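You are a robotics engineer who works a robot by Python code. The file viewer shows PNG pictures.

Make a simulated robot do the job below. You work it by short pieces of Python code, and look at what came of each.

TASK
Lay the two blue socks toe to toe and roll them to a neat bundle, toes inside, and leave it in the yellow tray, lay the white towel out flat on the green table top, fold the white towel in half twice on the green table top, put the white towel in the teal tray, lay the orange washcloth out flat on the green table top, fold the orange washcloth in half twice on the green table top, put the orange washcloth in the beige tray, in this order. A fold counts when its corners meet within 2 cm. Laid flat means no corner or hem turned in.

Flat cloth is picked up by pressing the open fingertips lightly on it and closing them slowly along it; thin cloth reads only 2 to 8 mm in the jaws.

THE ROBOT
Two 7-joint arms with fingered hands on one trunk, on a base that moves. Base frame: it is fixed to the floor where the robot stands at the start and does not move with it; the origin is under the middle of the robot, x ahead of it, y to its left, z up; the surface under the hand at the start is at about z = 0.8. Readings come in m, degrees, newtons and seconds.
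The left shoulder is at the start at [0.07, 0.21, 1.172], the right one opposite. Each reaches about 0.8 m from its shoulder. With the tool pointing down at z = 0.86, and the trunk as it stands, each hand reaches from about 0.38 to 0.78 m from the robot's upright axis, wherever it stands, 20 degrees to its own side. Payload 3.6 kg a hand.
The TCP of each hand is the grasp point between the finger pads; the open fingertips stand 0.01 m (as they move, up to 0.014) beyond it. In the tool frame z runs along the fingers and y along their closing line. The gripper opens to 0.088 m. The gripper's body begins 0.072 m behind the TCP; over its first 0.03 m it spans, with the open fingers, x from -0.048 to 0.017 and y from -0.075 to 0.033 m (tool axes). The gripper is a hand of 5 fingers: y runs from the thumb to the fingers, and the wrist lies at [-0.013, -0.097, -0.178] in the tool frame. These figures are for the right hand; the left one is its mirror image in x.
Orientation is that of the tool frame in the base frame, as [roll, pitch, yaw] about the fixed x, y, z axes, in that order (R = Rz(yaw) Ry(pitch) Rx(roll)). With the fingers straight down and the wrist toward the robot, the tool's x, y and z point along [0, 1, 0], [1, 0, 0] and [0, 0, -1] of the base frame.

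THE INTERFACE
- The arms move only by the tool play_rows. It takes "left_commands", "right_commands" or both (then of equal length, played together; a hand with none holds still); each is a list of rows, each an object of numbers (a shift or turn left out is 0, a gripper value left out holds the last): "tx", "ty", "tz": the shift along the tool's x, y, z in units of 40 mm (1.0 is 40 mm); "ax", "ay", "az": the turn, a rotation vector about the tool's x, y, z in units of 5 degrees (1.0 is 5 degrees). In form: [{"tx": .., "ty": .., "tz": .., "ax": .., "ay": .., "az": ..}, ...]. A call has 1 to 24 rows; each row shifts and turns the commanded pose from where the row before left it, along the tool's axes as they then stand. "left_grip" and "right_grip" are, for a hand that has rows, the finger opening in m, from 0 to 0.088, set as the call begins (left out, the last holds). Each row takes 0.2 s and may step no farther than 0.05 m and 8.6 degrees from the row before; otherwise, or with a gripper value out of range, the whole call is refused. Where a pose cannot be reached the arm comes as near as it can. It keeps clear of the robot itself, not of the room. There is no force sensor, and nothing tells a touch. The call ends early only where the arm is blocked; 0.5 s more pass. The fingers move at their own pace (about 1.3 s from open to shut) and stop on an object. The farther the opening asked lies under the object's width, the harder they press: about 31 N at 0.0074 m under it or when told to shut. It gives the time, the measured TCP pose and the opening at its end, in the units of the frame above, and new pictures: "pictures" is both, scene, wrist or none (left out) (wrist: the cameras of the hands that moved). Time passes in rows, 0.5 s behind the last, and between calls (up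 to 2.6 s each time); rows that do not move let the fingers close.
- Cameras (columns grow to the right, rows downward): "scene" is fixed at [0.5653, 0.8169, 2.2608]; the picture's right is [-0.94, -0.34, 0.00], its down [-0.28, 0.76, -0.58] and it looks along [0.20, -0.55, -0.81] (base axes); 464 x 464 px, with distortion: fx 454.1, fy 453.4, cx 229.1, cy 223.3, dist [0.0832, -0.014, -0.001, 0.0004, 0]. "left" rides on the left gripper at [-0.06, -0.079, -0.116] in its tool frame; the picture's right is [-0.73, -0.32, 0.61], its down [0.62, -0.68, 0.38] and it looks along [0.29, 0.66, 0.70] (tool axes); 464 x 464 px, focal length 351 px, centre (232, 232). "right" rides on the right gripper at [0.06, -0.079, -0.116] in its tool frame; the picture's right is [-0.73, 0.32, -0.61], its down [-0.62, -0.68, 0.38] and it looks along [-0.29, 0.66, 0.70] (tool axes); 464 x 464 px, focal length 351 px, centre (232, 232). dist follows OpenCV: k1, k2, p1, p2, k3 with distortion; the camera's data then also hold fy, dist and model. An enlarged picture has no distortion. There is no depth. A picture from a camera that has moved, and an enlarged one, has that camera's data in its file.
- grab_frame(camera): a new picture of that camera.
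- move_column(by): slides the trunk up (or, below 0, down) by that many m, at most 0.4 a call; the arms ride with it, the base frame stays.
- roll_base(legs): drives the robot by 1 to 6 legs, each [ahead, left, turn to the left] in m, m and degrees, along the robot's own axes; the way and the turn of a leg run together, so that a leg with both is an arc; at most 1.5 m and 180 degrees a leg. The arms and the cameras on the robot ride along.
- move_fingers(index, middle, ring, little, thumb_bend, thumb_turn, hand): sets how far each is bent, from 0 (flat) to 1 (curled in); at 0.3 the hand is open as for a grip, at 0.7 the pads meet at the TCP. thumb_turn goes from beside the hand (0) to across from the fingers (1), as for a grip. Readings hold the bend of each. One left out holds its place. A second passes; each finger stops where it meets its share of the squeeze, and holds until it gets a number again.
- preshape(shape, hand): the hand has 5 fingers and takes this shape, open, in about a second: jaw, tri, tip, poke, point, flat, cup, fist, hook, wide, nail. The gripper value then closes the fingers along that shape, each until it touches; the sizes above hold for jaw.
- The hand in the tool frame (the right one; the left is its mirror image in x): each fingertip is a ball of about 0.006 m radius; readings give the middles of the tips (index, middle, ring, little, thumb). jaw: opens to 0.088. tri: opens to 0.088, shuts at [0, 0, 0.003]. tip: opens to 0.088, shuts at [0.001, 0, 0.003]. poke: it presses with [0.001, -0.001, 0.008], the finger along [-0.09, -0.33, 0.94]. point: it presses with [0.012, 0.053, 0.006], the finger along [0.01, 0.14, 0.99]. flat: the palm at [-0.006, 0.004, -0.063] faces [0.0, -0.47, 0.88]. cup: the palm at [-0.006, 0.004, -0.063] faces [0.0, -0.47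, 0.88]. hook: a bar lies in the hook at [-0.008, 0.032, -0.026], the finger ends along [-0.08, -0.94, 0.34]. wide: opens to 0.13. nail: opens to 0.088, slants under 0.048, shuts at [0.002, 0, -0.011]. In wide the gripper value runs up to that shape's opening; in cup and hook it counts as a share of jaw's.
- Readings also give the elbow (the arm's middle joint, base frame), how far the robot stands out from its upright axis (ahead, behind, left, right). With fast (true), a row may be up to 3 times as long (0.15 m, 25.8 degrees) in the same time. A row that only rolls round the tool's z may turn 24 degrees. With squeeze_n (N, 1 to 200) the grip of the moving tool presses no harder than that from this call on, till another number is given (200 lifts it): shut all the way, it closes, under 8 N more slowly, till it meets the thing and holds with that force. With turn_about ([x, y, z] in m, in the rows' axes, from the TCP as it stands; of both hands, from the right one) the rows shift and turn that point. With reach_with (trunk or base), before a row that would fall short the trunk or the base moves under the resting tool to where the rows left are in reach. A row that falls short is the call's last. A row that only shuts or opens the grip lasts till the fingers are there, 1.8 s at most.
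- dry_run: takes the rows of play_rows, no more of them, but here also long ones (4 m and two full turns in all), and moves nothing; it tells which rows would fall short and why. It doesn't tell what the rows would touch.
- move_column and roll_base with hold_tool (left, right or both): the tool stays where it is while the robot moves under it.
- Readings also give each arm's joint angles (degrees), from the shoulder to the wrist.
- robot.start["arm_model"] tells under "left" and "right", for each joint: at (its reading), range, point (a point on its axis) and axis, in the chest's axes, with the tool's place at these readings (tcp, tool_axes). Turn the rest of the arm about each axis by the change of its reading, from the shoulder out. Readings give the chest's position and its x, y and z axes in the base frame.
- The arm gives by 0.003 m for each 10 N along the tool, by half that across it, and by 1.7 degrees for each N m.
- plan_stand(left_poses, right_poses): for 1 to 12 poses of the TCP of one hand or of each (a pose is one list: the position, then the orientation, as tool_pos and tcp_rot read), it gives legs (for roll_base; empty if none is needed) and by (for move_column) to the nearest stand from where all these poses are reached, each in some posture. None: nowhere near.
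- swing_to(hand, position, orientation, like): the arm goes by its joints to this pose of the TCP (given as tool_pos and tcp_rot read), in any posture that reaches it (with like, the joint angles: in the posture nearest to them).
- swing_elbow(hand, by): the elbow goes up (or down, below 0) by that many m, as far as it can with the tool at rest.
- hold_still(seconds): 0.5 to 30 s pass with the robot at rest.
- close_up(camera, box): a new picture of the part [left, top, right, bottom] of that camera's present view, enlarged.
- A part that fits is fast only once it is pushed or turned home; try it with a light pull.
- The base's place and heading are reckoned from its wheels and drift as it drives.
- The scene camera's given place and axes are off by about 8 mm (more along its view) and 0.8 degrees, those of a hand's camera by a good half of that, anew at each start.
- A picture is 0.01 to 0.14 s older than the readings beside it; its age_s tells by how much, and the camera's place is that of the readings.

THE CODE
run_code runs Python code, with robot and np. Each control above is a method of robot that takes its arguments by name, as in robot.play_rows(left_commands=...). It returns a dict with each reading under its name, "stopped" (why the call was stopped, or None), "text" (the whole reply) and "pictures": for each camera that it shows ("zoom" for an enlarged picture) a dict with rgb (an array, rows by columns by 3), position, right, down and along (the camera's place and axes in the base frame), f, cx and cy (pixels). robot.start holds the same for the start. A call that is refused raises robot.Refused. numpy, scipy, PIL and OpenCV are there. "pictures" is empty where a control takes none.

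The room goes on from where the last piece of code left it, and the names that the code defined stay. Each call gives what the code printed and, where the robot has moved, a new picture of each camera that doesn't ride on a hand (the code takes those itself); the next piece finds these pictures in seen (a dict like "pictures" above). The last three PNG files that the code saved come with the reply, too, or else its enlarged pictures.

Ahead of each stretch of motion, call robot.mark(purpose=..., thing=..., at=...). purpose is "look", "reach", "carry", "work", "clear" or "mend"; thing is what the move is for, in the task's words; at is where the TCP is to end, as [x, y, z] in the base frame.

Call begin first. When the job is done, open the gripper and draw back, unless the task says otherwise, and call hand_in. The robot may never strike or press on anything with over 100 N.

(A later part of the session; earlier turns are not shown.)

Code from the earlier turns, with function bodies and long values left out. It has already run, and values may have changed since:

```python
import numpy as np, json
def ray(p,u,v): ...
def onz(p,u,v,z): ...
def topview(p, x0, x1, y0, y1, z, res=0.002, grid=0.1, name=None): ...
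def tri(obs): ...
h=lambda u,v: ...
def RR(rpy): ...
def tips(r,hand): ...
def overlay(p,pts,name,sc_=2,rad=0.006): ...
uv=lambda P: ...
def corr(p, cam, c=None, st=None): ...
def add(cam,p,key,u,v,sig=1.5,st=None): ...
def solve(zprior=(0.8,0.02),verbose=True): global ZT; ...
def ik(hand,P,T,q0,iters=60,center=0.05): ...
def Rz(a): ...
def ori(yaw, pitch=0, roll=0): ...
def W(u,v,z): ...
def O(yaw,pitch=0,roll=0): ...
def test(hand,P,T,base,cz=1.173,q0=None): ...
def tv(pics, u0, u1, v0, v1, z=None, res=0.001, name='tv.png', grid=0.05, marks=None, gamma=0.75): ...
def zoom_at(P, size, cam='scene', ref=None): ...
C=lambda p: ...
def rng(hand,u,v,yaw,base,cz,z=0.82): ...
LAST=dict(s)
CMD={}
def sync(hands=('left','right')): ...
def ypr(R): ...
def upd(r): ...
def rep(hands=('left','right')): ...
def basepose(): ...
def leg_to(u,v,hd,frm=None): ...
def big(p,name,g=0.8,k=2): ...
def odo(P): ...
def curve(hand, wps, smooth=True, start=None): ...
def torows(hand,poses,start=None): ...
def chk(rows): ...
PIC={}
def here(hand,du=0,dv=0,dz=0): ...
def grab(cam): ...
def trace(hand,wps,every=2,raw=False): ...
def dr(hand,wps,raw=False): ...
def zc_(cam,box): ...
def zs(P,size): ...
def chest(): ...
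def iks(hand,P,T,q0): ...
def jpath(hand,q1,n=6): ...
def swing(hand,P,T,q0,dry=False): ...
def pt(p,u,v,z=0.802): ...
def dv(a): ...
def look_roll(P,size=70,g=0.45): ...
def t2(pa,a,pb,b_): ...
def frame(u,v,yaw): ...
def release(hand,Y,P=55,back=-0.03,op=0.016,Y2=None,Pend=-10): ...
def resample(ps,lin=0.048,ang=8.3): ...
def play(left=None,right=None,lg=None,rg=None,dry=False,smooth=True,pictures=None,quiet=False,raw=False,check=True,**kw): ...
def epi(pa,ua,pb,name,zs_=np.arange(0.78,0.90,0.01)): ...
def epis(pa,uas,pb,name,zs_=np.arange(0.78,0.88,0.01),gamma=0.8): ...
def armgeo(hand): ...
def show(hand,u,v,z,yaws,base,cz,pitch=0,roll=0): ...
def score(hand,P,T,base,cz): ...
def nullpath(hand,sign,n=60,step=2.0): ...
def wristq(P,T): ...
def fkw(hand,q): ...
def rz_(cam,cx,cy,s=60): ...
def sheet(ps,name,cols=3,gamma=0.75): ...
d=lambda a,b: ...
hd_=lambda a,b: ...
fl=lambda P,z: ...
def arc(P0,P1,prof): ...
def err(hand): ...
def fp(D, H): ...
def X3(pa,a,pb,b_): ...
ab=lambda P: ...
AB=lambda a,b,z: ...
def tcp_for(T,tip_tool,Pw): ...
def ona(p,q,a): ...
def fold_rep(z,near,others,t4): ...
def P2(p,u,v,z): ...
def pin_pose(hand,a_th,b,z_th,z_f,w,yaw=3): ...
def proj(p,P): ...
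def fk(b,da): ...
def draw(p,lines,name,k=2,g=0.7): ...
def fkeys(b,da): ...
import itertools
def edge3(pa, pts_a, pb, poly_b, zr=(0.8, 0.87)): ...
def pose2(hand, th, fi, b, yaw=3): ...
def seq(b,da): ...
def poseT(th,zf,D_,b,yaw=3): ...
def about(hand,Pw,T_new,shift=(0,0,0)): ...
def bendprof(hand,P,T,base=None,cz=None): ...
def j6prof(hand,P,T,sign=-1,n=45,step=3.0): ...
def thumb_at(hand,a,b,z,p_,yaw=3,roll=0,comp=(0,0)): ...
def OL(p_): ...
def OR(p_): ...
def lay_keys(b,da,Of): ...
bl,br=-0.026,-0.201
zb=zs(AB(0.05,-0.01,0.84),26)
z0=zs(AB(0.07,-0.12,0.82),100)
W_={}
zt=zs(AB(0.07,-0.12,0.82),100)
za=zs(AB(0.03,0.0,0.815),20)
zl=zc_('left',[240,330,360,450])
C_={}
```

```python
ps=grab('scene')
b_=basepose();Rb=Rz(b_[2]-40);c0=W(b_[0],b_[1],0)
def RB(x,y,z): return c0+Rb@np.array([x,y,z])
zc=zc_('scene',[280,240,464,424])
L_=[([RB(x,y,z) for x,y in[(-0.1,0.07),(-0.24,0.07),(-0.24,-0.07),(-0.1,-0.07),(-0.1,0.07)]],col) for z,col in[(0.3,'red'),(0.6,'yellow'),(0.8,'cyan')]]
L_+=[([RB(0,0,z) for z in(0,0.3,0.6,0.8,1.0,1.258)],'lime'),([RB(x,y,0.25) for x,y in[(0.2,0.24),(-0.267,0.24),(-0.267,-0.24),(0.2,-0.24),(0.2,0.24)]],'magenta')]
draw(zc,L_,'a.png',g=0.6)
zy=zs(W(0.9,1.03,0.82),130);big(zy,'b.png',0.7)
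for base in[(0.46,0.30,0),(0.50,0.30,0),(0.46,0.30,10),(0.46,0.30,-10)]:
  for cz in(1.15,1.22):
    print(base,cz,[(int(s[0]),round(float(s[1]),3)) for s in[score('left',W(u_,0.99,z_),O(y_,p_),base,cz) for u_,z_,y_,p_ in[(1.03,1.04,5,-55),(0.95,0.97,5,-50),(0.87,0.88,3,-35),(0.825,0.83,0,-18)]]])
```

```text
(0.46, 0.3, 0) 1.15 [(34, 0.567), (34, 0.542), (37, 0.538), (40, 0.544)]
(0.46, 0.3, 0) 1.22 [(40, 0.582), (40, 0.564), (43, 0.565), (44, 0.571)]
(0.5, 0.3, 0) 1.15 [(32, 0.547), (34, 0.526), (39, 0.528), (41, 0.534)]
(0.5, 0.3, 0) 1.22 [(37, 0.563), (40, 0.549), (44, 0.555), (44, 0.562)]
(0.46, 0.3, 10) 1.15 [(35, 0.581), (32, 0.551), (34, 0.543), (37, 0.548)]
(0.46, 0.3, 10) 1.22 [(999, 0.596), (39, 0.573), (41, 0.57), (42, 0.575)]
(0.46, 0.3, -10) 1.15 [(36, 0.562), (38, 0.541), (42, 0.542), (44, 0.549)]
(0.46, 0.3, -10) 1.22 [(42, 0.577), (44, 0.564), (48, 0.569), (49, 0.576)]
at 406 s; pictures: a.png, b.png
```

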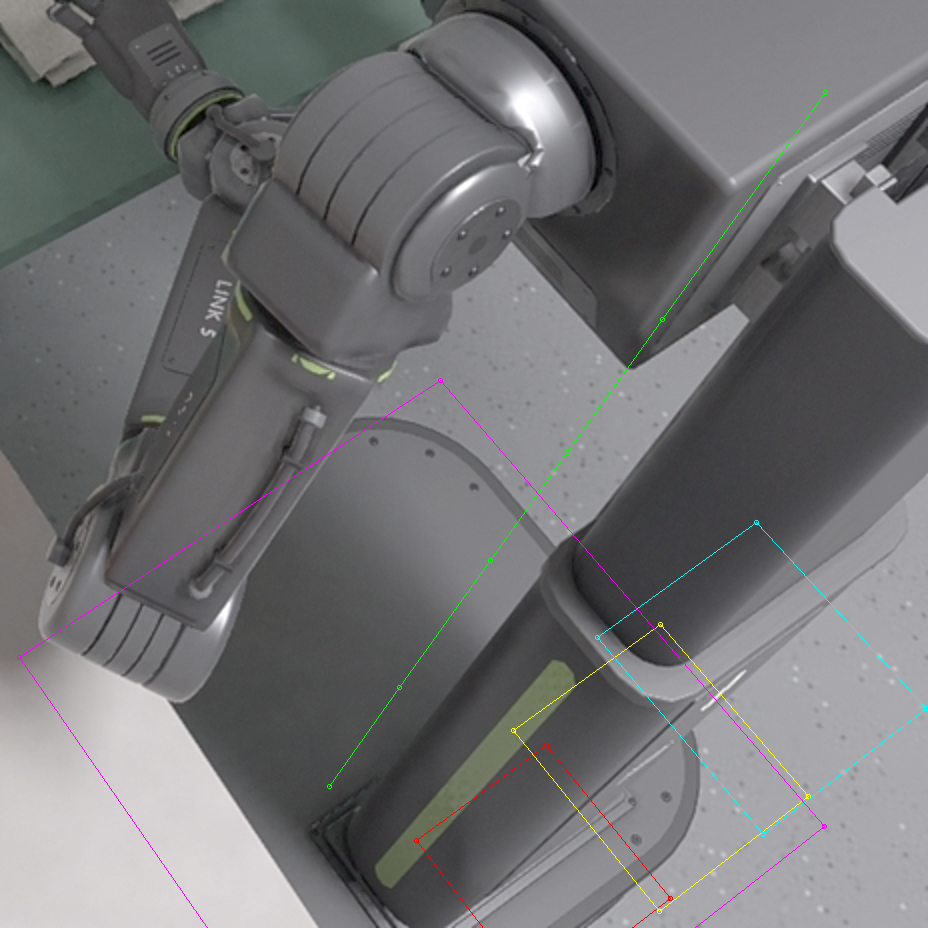

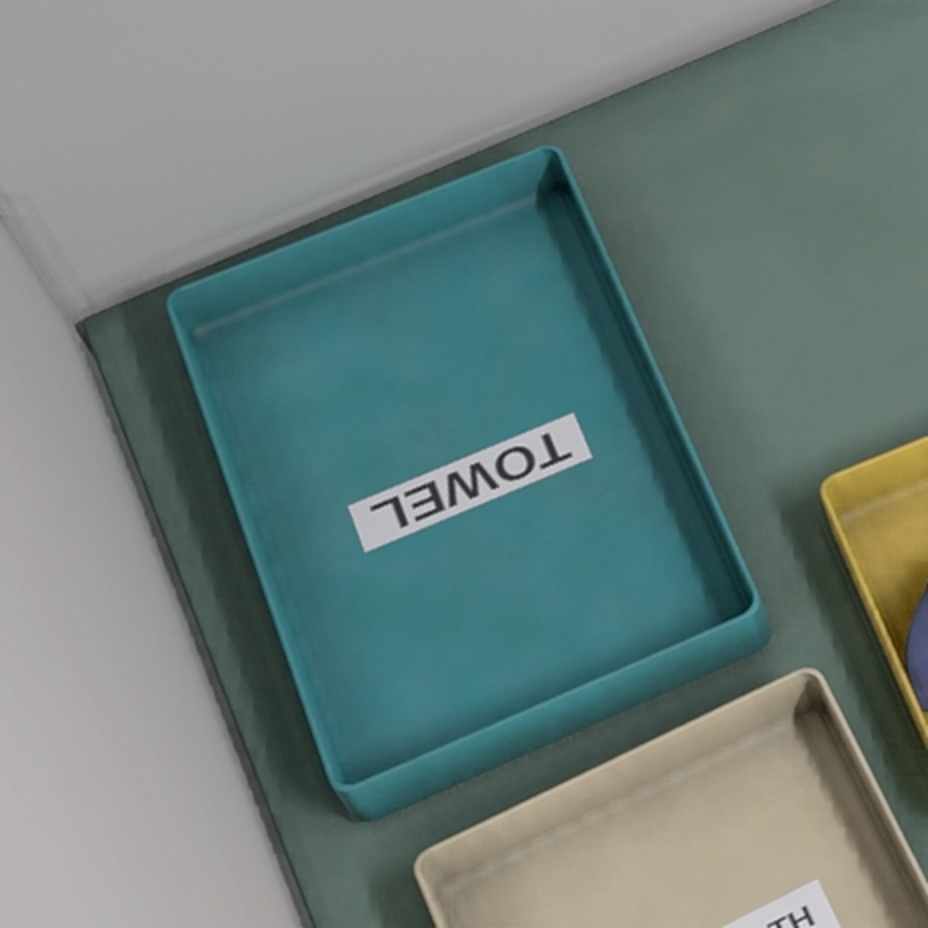

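```python
for zr in(0.83,0.835,0.84,0.845): print(zr,[uv(P2(zy,*q,zr))[:2] for q in[(168,296),(556,148),(763,606),(340,790)]])
print('base',[uv(P2(zy,*q,0.799))[:2] for q in[(367,821),(772,645)]],'floor',[uv(P2(zy,*q,0.804))[:2] for q in[(196,335),(540,200)]])
def pose_b(th,fi,a,yaw=-87):
    # th, fi = (b,z) of the thumb and finger tip centres, closing along -b
    dx,dz=th[0]-fi[0],fi[1]-th[1];D_=np.hypot(dx,dz);p_=-np.degrees(np.arctan2(dz,dx))
    T_=O(yaw,p_);mid=AB(a,(th[0]+fi[0])/2,(th[1]+fi[1])/2)
    return mid-T_[:,2]*0.003,T_,D_-0.0124,p_
PL,TL,wL,p_=pose_b((0.0195,0.8058),(-0.035,0.8268),0.063);print(uv(PL),wL,p_)
wl=[(6,AB(0.035,-0.01,0.90),O(-40,-25,-2)),(6,PL+W(0,0.002,0.035),O(-85,-21)),(2,PL+W(0,0,0.02),TL)]
wr=[(6,W(0.58,0.14,0.98),O(8,-40,2)),(8,W(0.60,0.10,1.07),O(10,-40,2))]
trace('left',wl);trace('right',wr,every=4);play(left=wl,right=wr,dry=True)
```

```text
0.83 [array([1.067, 1.13 ]), array([1.058, 0.919]), array([0.744, 0.927]), array([0.751, 1.139])]
0.835 [array([1.063, 1.13 ]), array([1.054, 0.919]), array([0.741, 0.927]), array([0.748, 1.139])]
0.84 [array([1.059, 1.129]), array([1.05, 0.92]), array([0.738, 0.927]), array([0.745, 1.138])]
0.845 [array([1.055, 1.129]), array([1.046, 0.92 ]), array([0.735, 0.928]), array([0.742, 1.138])]
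base [array([0.747, 1.136]), array([0.739, 0.93 ])] floor [array([1.057, 1.127]), array([1.05 , 0.938])]
[0.626 0.376 0.819] 0.04600590723548433 -21.072726619950565
2 [ -6.  42. -48. 126. -45. -43.  74.] 0.0 0.0 elb [0.225 0.644 1.015] wr [0.404 0.416 0.981]
4 [  6.  53. -53. 126. -23. -33.  66.] 0.0 0.0 elb [0.268 0.688 1.057] wr [0.439 0.457 1.003]
6 [ 27.  60. -68. 122.   3. -21.  52.] 0.0 0.0 elb [0.317 0.714 1.107] wr [0.484 0.489 1.02 ]
8 [ 56.  61. -98. 112.  24.  -3.  36.] 0.0 0.0 elb [0.372 0.716 1.158] wr [0.529 0.515 1.015]
10 [  77.   51. -123.   99.   14.   16.   48.] 0.0 0.0 elb [0.432 0.69  1.196] wr [0.579 0.53  1.   ]
12 [  72.   46. -117.   86.  -12.   33.   66.] 0.0 0.0 elb [0.448 0.669 1.175] wr [0.625 0.533 0.985]
14 [  64.   45. -106.   82.  -24.   37.   71.] 0.0 0.0 elb [0.439 0.665 1.147] wr [0.63  0.531 0.97 ]
4 [-22.  28. -34. 136. -51. -46.  62.] 0.0 0.0 elb [ 0.189 -0.097  0.992] wr [0.39  0.113 1.023]
8 [-18.  33. -30. 144. -37. -51.  55.] 0.006 1.0 elb [ 0.212 -0.123  1.001] wr [0.403 0.088 1.071]
9 [-18.  33. -28. 144. -35. -50.  54.] 0.014 2.1 elb [ 0.214 -0.123  1.001] wr [0.409 0.083 1.074]
10 [-18.  33. -26. 144. -33. -48.  53.] 0.02 3.0 elb [ 0.216 -0.123  1.   ] wr [0.415 0.077 1.077]
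11 [-18.  33. -23. 144. -30. -47.  51.] 0.026 3.8 elb [ 0.217 -0.123  1.   ] wr [0.421 0.071 1.082]
12 [-17.  32. -20. 144. -25. -45.  48.] 0.031 4.5 elb [ 0.218 -0.121  0.998] wr [0.428 0.063 1.087]
13 [-17.  31. -16. 144. -19. -43.  43.] 0.036 5.0 elb [ 0.219 -0.117  0.996] wr [0.436 0.054 1.093]
14 [-17.  29. -13. 144. -12. -43.  37.] 0.04 5.4 elb [ 0.221 -0.111  0.993] wr [0.443 0.045 1.101]
14 rows: right hand would fall short: row 8, 9, 10, 11, 12, 13, 14 (row 8: joint 4 at its end (1 is at the shoulder); short by 0.013 m and 0.0 degrees; the last pose is in reach with the trunk moved by 0.1 m; with reach_with the robot looks for a place from which the rows are in reach)
at 406 s; pictures: scene
```

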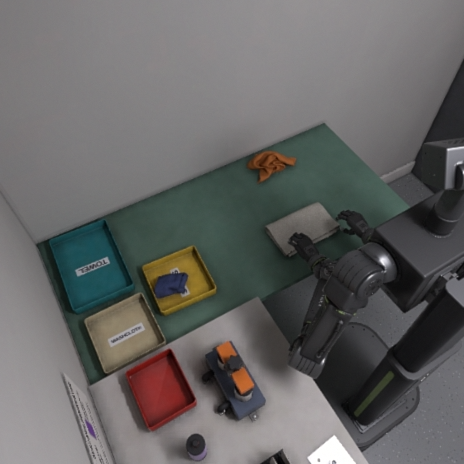

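```python
for mid in [O(-30,-12,-3),O(-35,0,-3)]:
    wl=[(6,AB(0.075,-0.015,0.905),mid),(5,AB(0.07,-0.005,0.88),O(-68,-8,-3)),(4,PL+W(0,0.001,0.02),TL)]
    trace('left',wl);print(dr('left',wl))
wr=[(6,W(0.62,0.13,0.96),O(8,-42,2)),(8,W(0.67,0.08,1.05),O(12,-45,2))]
trace('right',wr,every=4);print(dr('right',wr))
zf=zs(W(0.3,0.79,0.95),110);big(zf,'a.png',0.7)
print([uv(P2(zf,464,464,z)) for z in(0.95,)])
```

```text
2 [ -2.  38. -46. 125. -34. -49.  64.] 0.0 0.0 elb [0.245 0.627 1.002] wr [0.433 0.403 0.997]
4 [ 14.  45. -51. 123.  -3. -48.  51.] 0.0 0.0 elb [0.305 0.66  1.037] wr [0.487 0.431 1.032]
6 [ 30.  50. -59. 119.  26. -46.  37.] 0.0 0.0 elb [0.351 0.68  1.077] wr [0.534 0.453 1.058]
8 [ 40.  53. -68. 113.  49. -36.  13.] 0.0 0.0 elb [0.37  0.693 1.109] wr [0.561 0.478 1.056]
10 [ 49.  53. -77. 105.  79. -33. -21.] 0.0 0.0 elb [0.39  0.692 1.127] wr [0.591 0.495 1.047]
12 [ 46.  50. -74.  97.  99. -38. -51.] 0.0 0.0 elb [0.393 0.682 1.114] wr [0.611 0.509 1.027]
14 [ 38.  46. -64.  88. 112. -47. -76.] 0.0 0.0 elb [0.383 0.666 1.082] wr [0.623 0.526 0.99 ]
every row is in reach
2 [  1.  38. -47. 126. -26. -52.  59.] 0.0 0.0 elb [0.257 0.631 1.005] wr [0.441 0.404 1.009]
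4 [ 20.  45. -53. 123.  11. -54.  42.] 0.0 0.0 elb [0.329 0.661 1.046] wr [0.508 0.429 1.053]
6 [ 39.  46. -62. 114.  43. -56.  25.] 0.0 0.0 elb [0.386 0.669 1.089] wr [0.571 0.442 1.082]
8 [ 42.  50. -66. 110.  58. -46.   5.] 0.0 0.0 elb [0.385 0.682 1.105] wr [0.583 0.469 1.07 ]
10 [ 44.  51. -69. 104.  78. -40. -22.] 0.0 0.0 elb [0.387 0.684 1.111] wr [0.598 0.491 1.052]
12 [ 41.  49. -67.  97.  96. -42. -50.] 0.0 0.0 elb [0.385 0.679 1.101] wr [0.611 0.509 1.027]
14 [ 35.  45. -60.  88. 109. -49. -75.] 0.0 0.0 elb [0.378 0.662 1.075] wr [0.623 0.526 0.99 ]
every row is in reach
4 [-18.  28. -32. 130. -51. -42.  66.] 0.0 0.0 elb [ 0.206 -0.096  0.987] wr [0.417 0.106 1.003]
8 [-12.  36. -28. 135. -35. -45.  61.] 0.0 0.0 elb [ 0.245 -0.136  1.005] wr [0.447 0.072 1.047]
12 [ -6.  44. -23. 138. -22. -46.  60.] 0.0 0.0 elb [ 0.275 -0.169  1.031] wr [0.472 0.04  1.087]
every row is in reach
[array([0.301, 0.791, 0.95 ])]
at 406 s; pictures: scene, a.png
```

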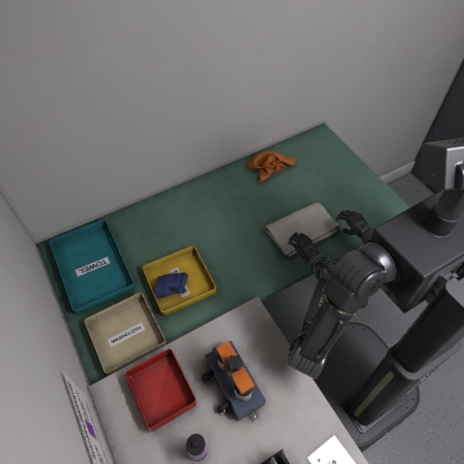

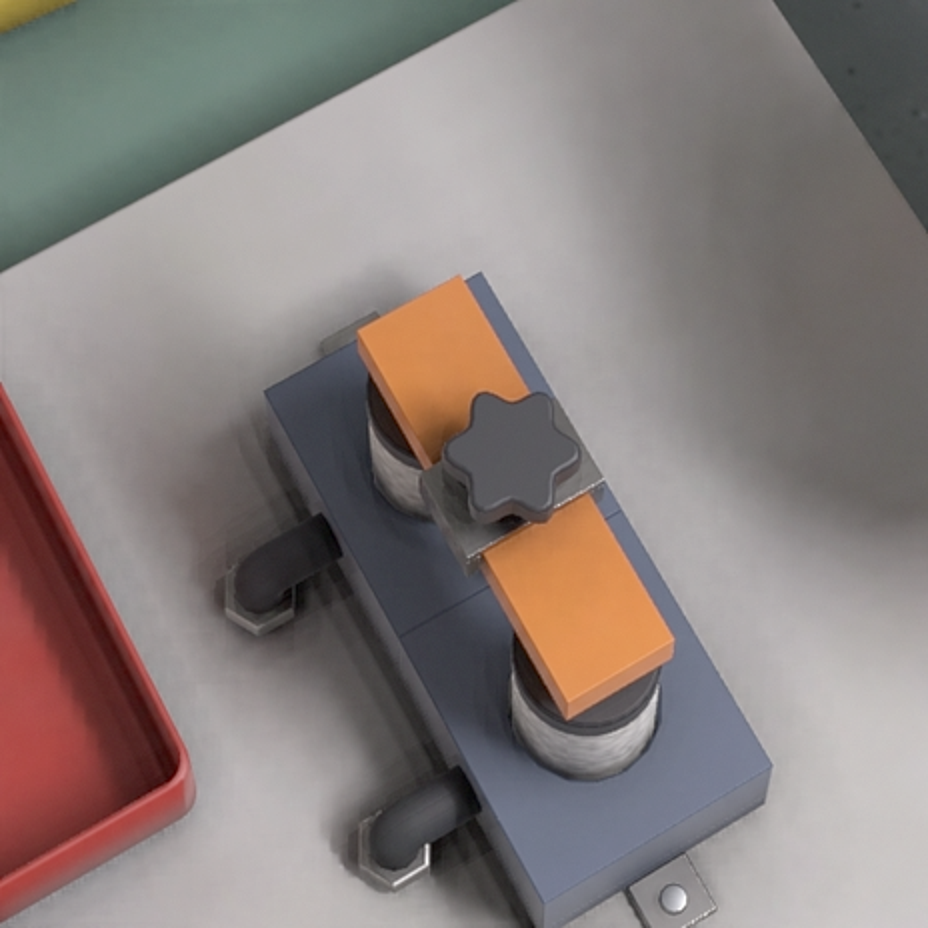

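```python
robot.mark(purpose="reach",thing="white towel",at=[float(x) for x in PL])
r=play(left=wl,right=wr,lg=0.046,pictures='wrist')
print([ab(t) for t in tips(LAST,'left')])
big(PIC['left'],'a.png',0.55)
za=zs(AB(0.07,0.0,0.815),44);big(za,'b.png',0.5)
```

```text
t 410.1 stopped None base [0.184 0.24  3.   ] chest z 1.2578
  left [0.625  0.3784 0.8416] [-87.3 -21.3   0.1] err mm [-0.5  0.9  2.5] w 0.045 q [33, 43, -57, 84, 114, -54, -86] elb [0.372 0.652 1.062] bend [0.49, 0.49, 0.49, 0.49, 0.5, 1.0] tipz [0.8496 0.8489 0.8518 0.8614 0.8301]
  right [0.6705 0.0808 1.0505] [ 12.2 -45.    2.1] err mm [0.5 0.8 0.5] w 0.0285 q [-5, 46, -20, 139, -15, -45, 57] elb [ 0.287 -0.18   1.038] bend [0.58, 0.58, 0.58, 0.58, 0.57, 1.0] tipz [1.0621 1.0619 1.063  1.0708 1.0352]
[(0.0574, -0.033, 0.8496), (0.0715, -0.0329, 0.8489), (0.0857, -0.0317, 0.8518), (0.0987, -0.0298, 0.8614), (0.0631, 0.0209, 0.8301)]
at 410 s; pictures: scene, a.png, b.png
```

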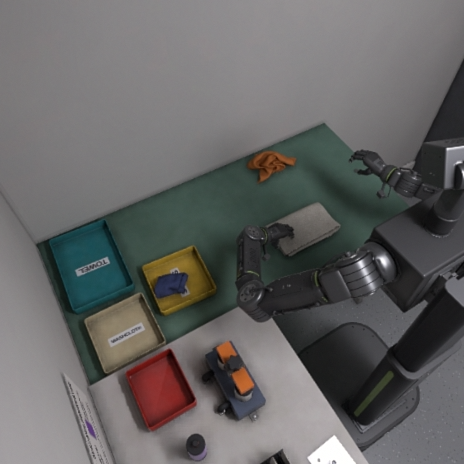

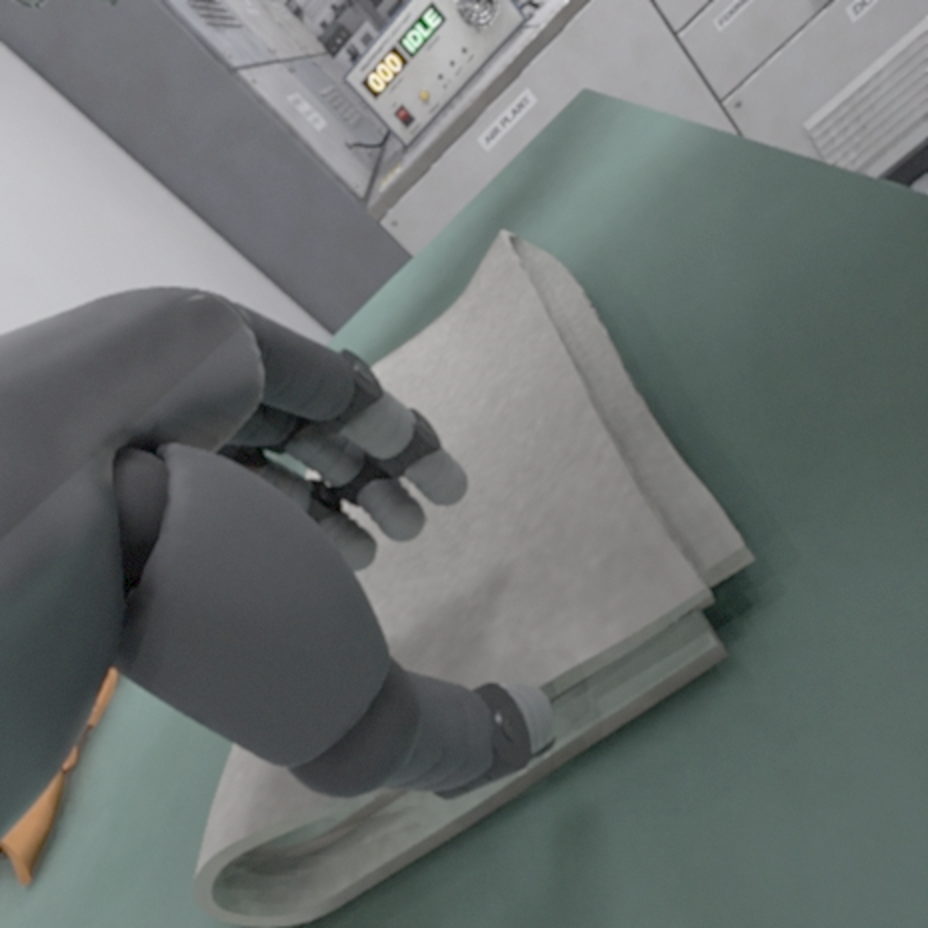

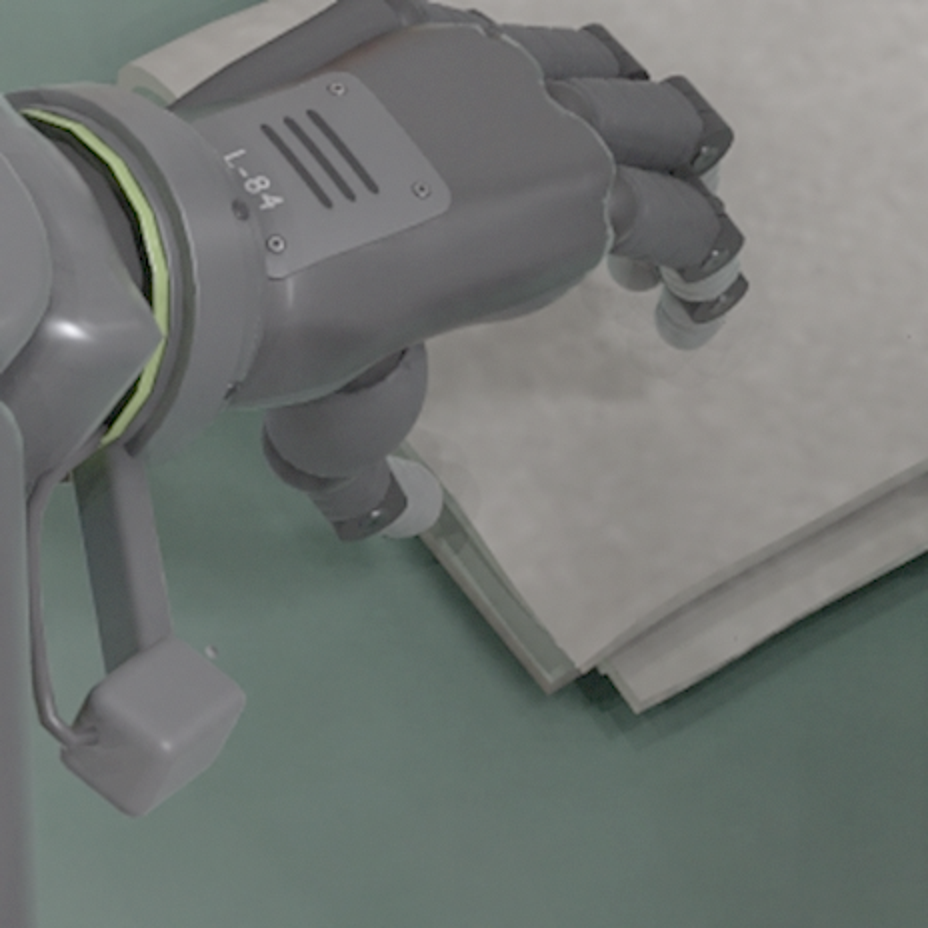

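```python
p=PIC['left'];print(ab(P2(p,600,742,0.8025)),ab(P2(p,722,655,0.8025)),ab(P2(p,400,865,0.8025)),'top hem',ab(P2(p,600,672,0.82)))
e_=err('left')
r=play(left=[(4,PL-e_+W(0,0,-0.0012),TL),(1,PL-e_+W(0,0,-0.0012),TL)],quiet=True)
print([ab(t) for t in tips(LAST,'left')],LAST['left_width'])
PL2,TL2,w2_,p_=pose_b((0.003,0.8058),(-0.033,0.8262),0.063);print(w2_,p_)
r=play(left=[(4,PL2-e_+W(0,0,-0.001),TL2)],lg=0.032,squeeze_n=7,pictures='wrist')
print([ab(t) for t in tips(LAST,'left')])
big(PIC['left'],'a.png',0.55)
za=zs(AB(0.06,0.0,0.815),36);big(za,'b.png',0.5)
```

```text
(0.061, 0.0138, 0.8025) (0.0297, 0.0125, 0.8025) (0.1207, 0.0116, 0.8025) top hem (0.0478, 0.015, 0.82)
[(0.0575, -0.0343, 0.8286), (0.0716, -0.0342, 0.8279), (0.0858, -0.033, 0.8308), (0.0988, -0.0311, 0.8406), (0.0625, 0.0196, 0.809)] 0.045
0.028978255158960048 -29.538782259558197
t 412.9 stopped None base [0.184 0.24  3.   ] chest z 1.2585
  left [0.6258 0.3706 0.8177] [-87.3 -29.4   0.1] err mm [-0.6  1.8  2.6] w 0.0261 q [29, 38, -53, 72, 123, -59, -100] elb [0.375 0.631 1.042] bend [0.59, 0.58, 0.61, 0.61, 0.59, 1.0] tipz [0.8238 0.8251 0.8257 0.8351 0.8082]
[(0.0583, -0.0297, 0.8238), (0.0726, -0.0324, 0.8251), (0.0862, -0.0271, 0.8257), (0.0994, -0.0229, 0.8351), (0.0625, 0.0, 0.8082)]
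at 413 s; pictures: scene, a.png, b.png
```

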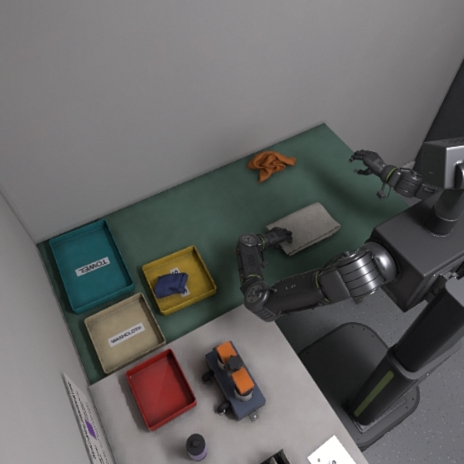

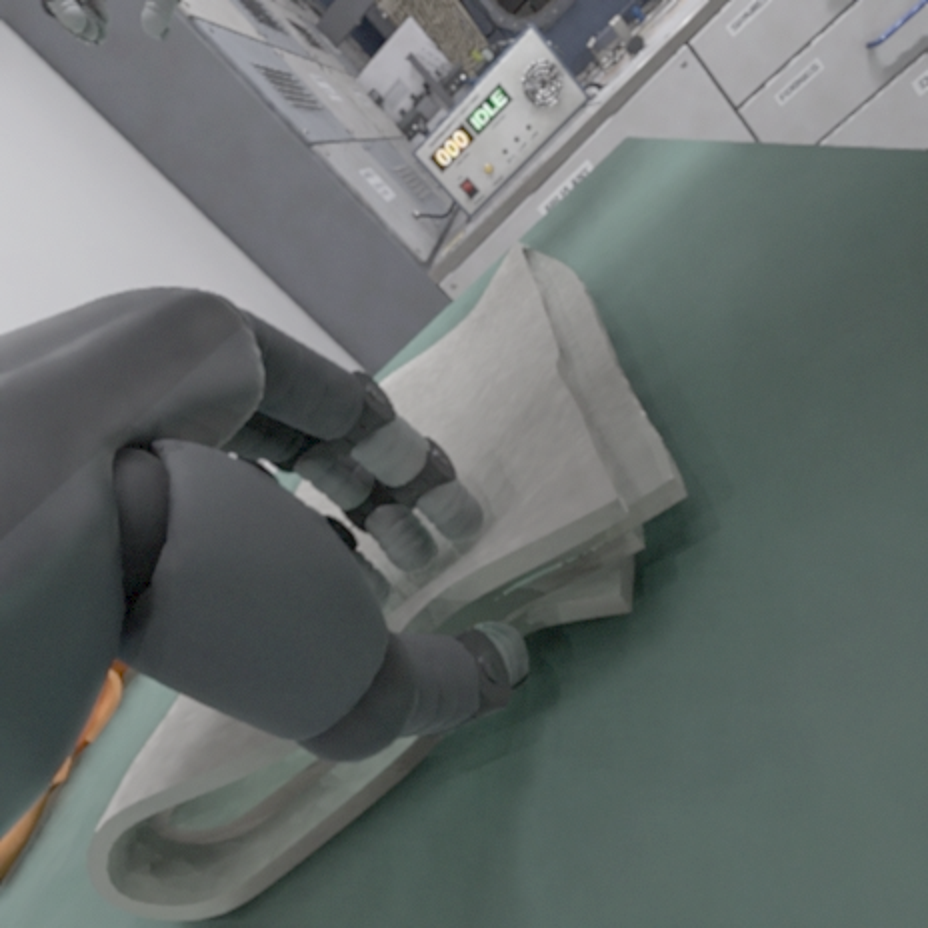

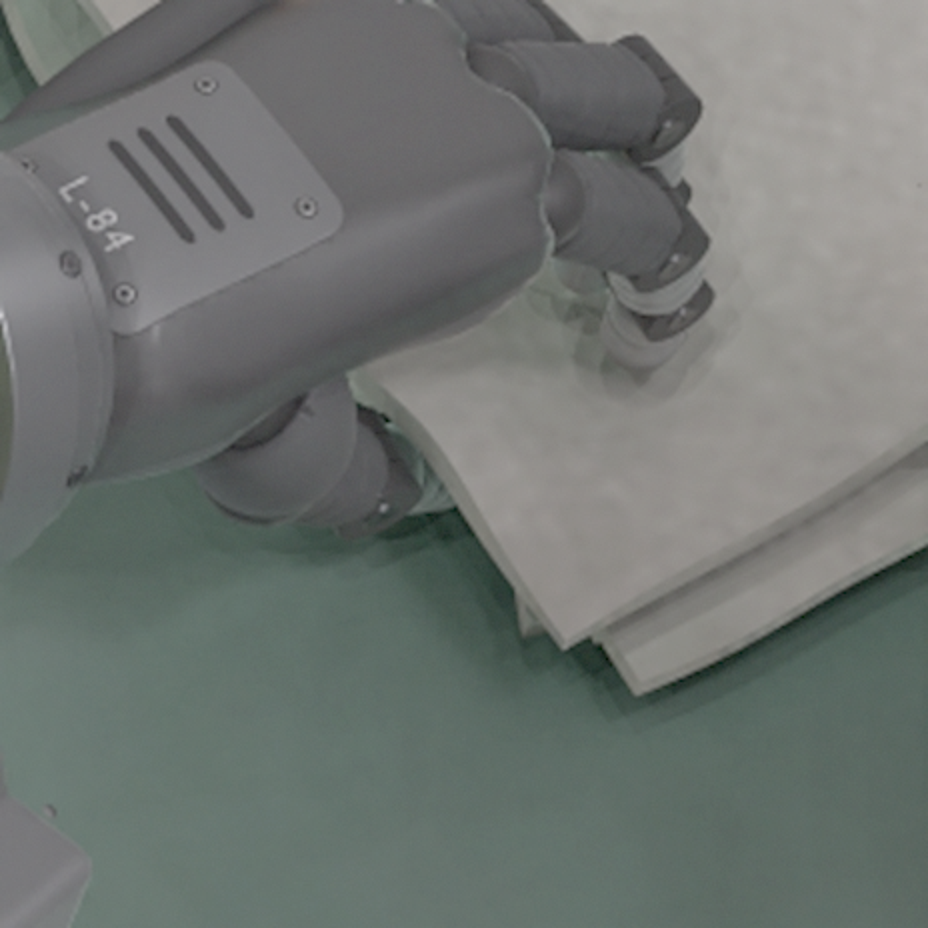

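```python
zl=zc_('left',[200,220,360,380]);big(zl,'a.png',0.5)
```

```text
at 413 s; pictures: a.png
```

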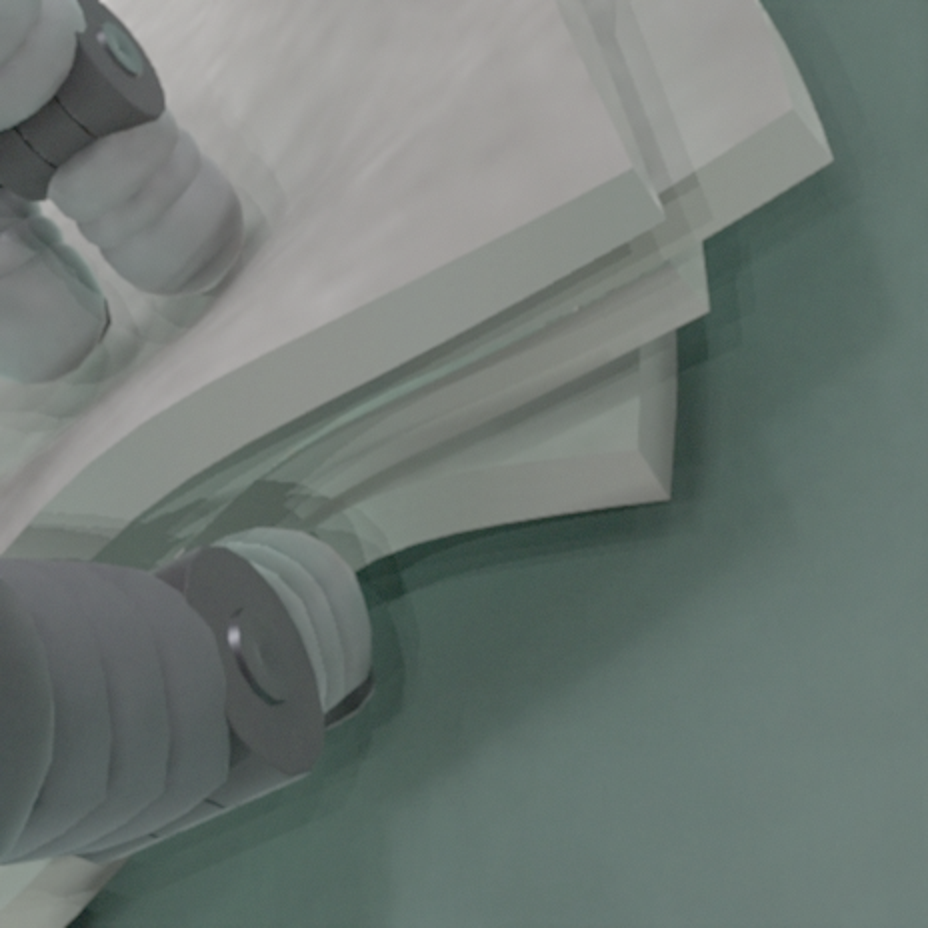

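```python
P_,T_=CMD['left']
r=play(left=[(2,P_+T_[:,1]*0.003,T_),(4,P_+T_[:,1]*0.008,O(-87,-27))],lg=0,squeeze_n=7,quiet=True)
print([ab(t) for t in tips(LAST,'left')],LAST['left_width'])
zl0=zc_('left',[180,200,360,380])
robot.mark(purpose="carry",thing="white towel",at=[float(x) for x in W(0.825,0.99,0.83)])
P_,T_=CMD['left']
r=play(left=[(2,P_+W(0,0,0.002),T_),(4,P_+W(0,-0.008,0.045),O(-87,-24))],lg=0,squeeze_n=18,pictures='wrist')
print([ab(t) for t in tips(LAST,'left')])
big(PIC['left'],'a.png',0.55);big(zl0,'c.png',0.5)
za=zs(AB(0.06,-0.02,0.84),44);big(za,'b.png',0.5)
```

```text
[(0.0575, -0.0309, 0.8227), (0.0714, -0.0328, 0.8228), (0.0853, -0.0276, 0.824), (0.0984, -0.0237, 0.8337), (0.0615, -0.0126, 0.8149)] 0.0145
t 416.7 stopped None base [0.184 0.24  3.   ] chest z 1.2585
  left [0.6255 0.3554 0.8652] [-87.3 -24.   -0. ] err mm [-1.3  1.6  1.1] w 0.0061 q [33, 43, -56, 87, 114, -53, -83] elb [0.383 0.651 1.067] bend [0.64, 0.68, 0.7, 0.71, 0.68, 1.0] tipz [0.8661 0.8658 0.8667 0.8771 0.8621]
[(0.0577, -0.0399, 0.8661), (0.0704, -0.0364, 0.8658), (0.0854, -0.0334, 0.8667), (0.098, -0.0292, 0.8771), (0.061, -0.0229, 0.8621)]
at 417 s; pictures: scene, a.png, c.png, b.png
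```

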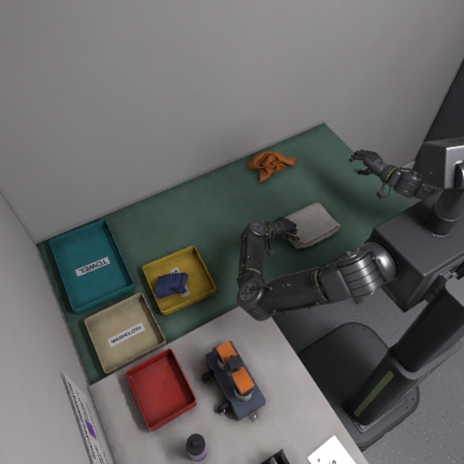

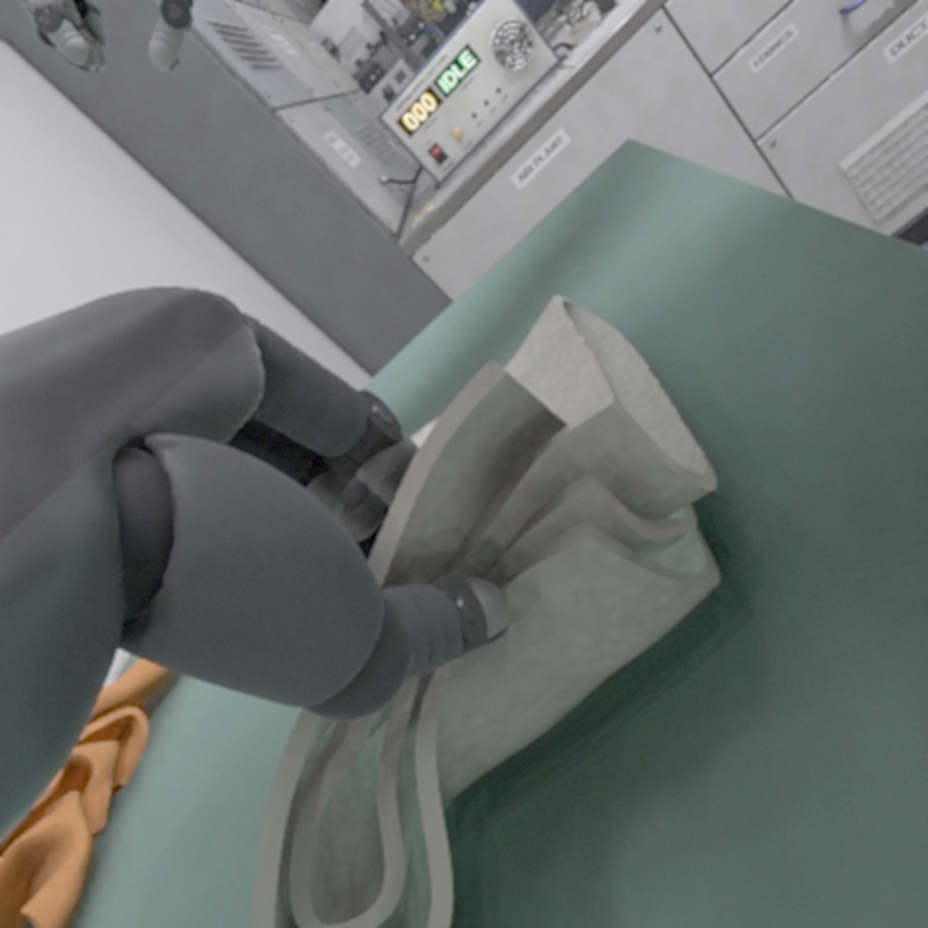

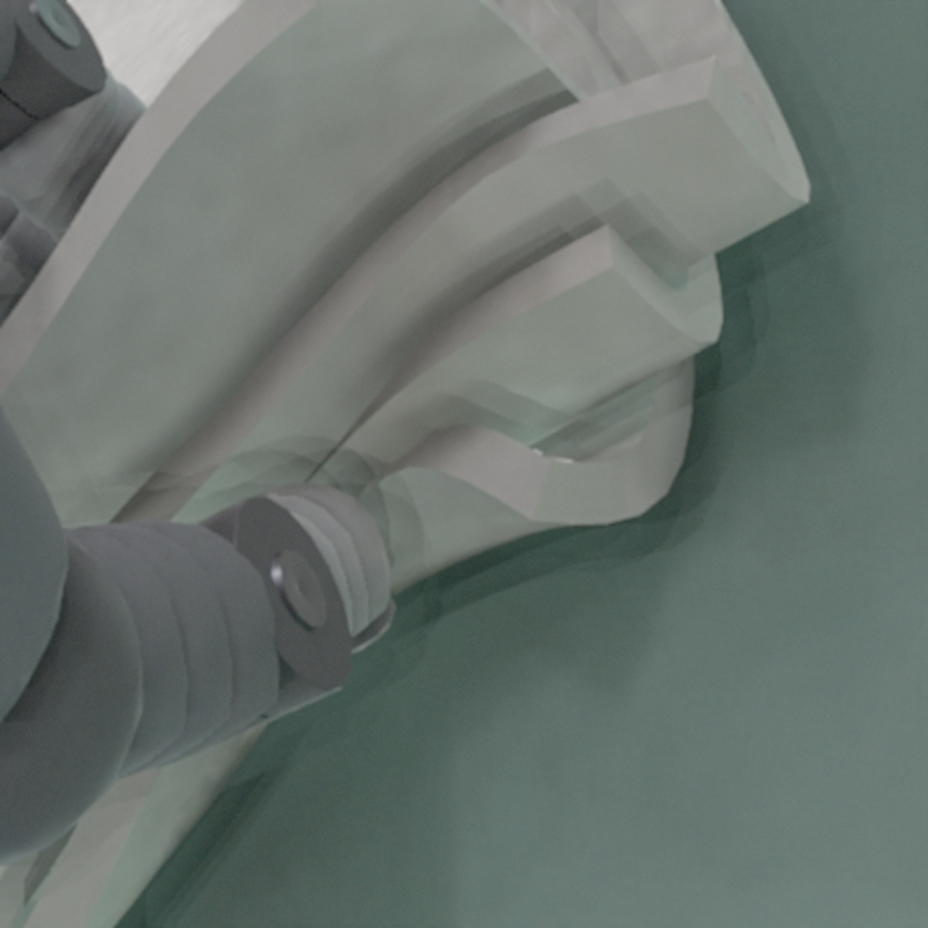

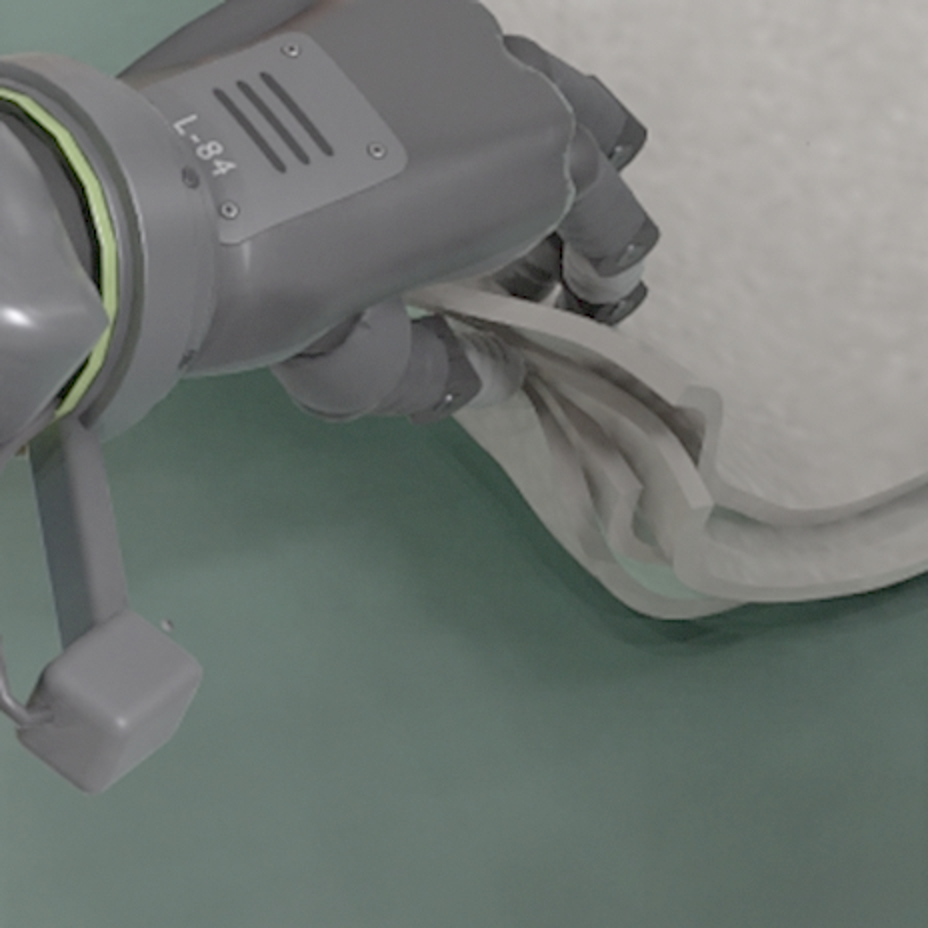

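```python
wl=[(4,W(0.635,0.31,0.935),O(-84,-20,-2)),(4,W(0.65,0.27,1.01),O(-78,-16,-3)),(3,W(0.67,0.26,1.07),O(-66,-16,-4)),(6,W(0.70,0.30,1.13),O(-30,-28,-4)),(6,W(0.72,0.36,1.17),O(0,-52,0)),(2,W(0.72,0.36,1.17),O(0,-52,0))]
trace('left',wl);print(dr('left',wl))
```

```text
2 [ 37.  42. -57.  93. 107. -51. -69.] 0.0 0.0 elb [0.393 0.65  1.072] wr [0.633 0.489 1.027]
4 [ 42.  41. -60.  98. 101. -51. -56.] 0.0 0.0 elb [0.41  0.648 1.085] wr [0.636 0.463 1.068]
6 [ 49.  40. -62. 102.  95. -50. -41.] 0.0 0.0 elb [0.431 0.643 1.102] wr [0.637 0.435 1.11 ]
8 [ 56.  38. -65. 104.  91. -51. -29.] 0.0 0.0 elb [0.453 0.637 1.124] wr [0.64  0.413 1.153]
10 [ 62.  38. -66. 108.  84. -50. -12.] 0.0 0.0 elb [0.467 0.637 1.148] wr [0.635 0.403 1.196]
12 [ 66.  40. -67. 112.  74. -48.   6.] 0.0 0.0 elb [0.469 0.643 1.164] wr [0.62  0.4   1.221]
14 [ 65.  42. -66. 118.  57. -48.  27.] 0.0 0.0 elb [0.461 0.654 1.167] wr [0.596 0.403 1.232]
16 [ 64.  44. -64. 123.  41. -53.  45.] 0.0 0.0 elb [0.453 0.661 1.165] wr [0.574 0.404 1.238]
18 [ 64.  45. -65. 128.  25. -60.  59.] 0.0 0.0 elb [0.45  0.665 1.165] wr [0.552 0.4   1.238]
20 [ 64.  46. -67. 132.  10. -67.  69.] 0.0 0.0 elb [0.445 0.669 1.165] wr [0.535 0.398 1.231]
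22 [ 58.  43. -65. 133.  -6. -76.  72.] 0.0 0.0 elb [0.444 0.658 1.141] wr [0.524 0.386 1.215]
24 [ 38.  31. -47. 133. -19. -76.  55.] 0.0 0.0 elb [0.421 0.605 1.055] wr [0.52  0.373 1.203]
every row is in reach
at 417 s; pictures: scene
```

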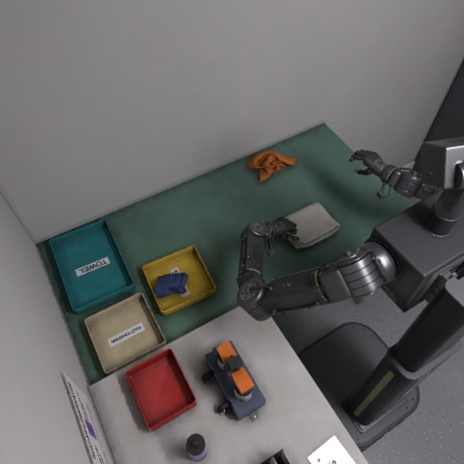

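```python
wl=[(4,W(0.635,0.31,0.935),O(-84,-20,-2)),(4,W(0.65,0.27,1.01),O(-78,-16,-3)),(3,W(0.67,0.26,1.07),O(-68,-16,-4)),(7,W(0.70,0.30,1.14),O(-36,-26,-4)),(6,W(0.72,0.35,1.175),O(-15,-36,-2))]
r=play(left=wl,pictures='wrist')
big(PIC['left'],'a.png',0.55);big(grab('right'),'c.png',0.6)
za=zs(W(0.73,0.37,1.05),110);big(za,'b.png',0.55)
```

```text
t 422.3 stopped None base [0.184 0.24  3.   ] chest z 1.257
  left [0.7183 0.3527 1.1758] [-15.2 -36.3  -2. ] err mm [-1.7  2.7  0.8] w 0.0028 q [58, 45, -53, 131, 21, -70, 58] elb [0.439 0.663 1.149] bend [0.65, 0.66, 0.7, 0.71, 0.69, 1.0] tipz [1.1786 1.1782 1.177  1.1851 1.1718]
at 423 s; pictures: scene, a.png, c.png, b.png
```

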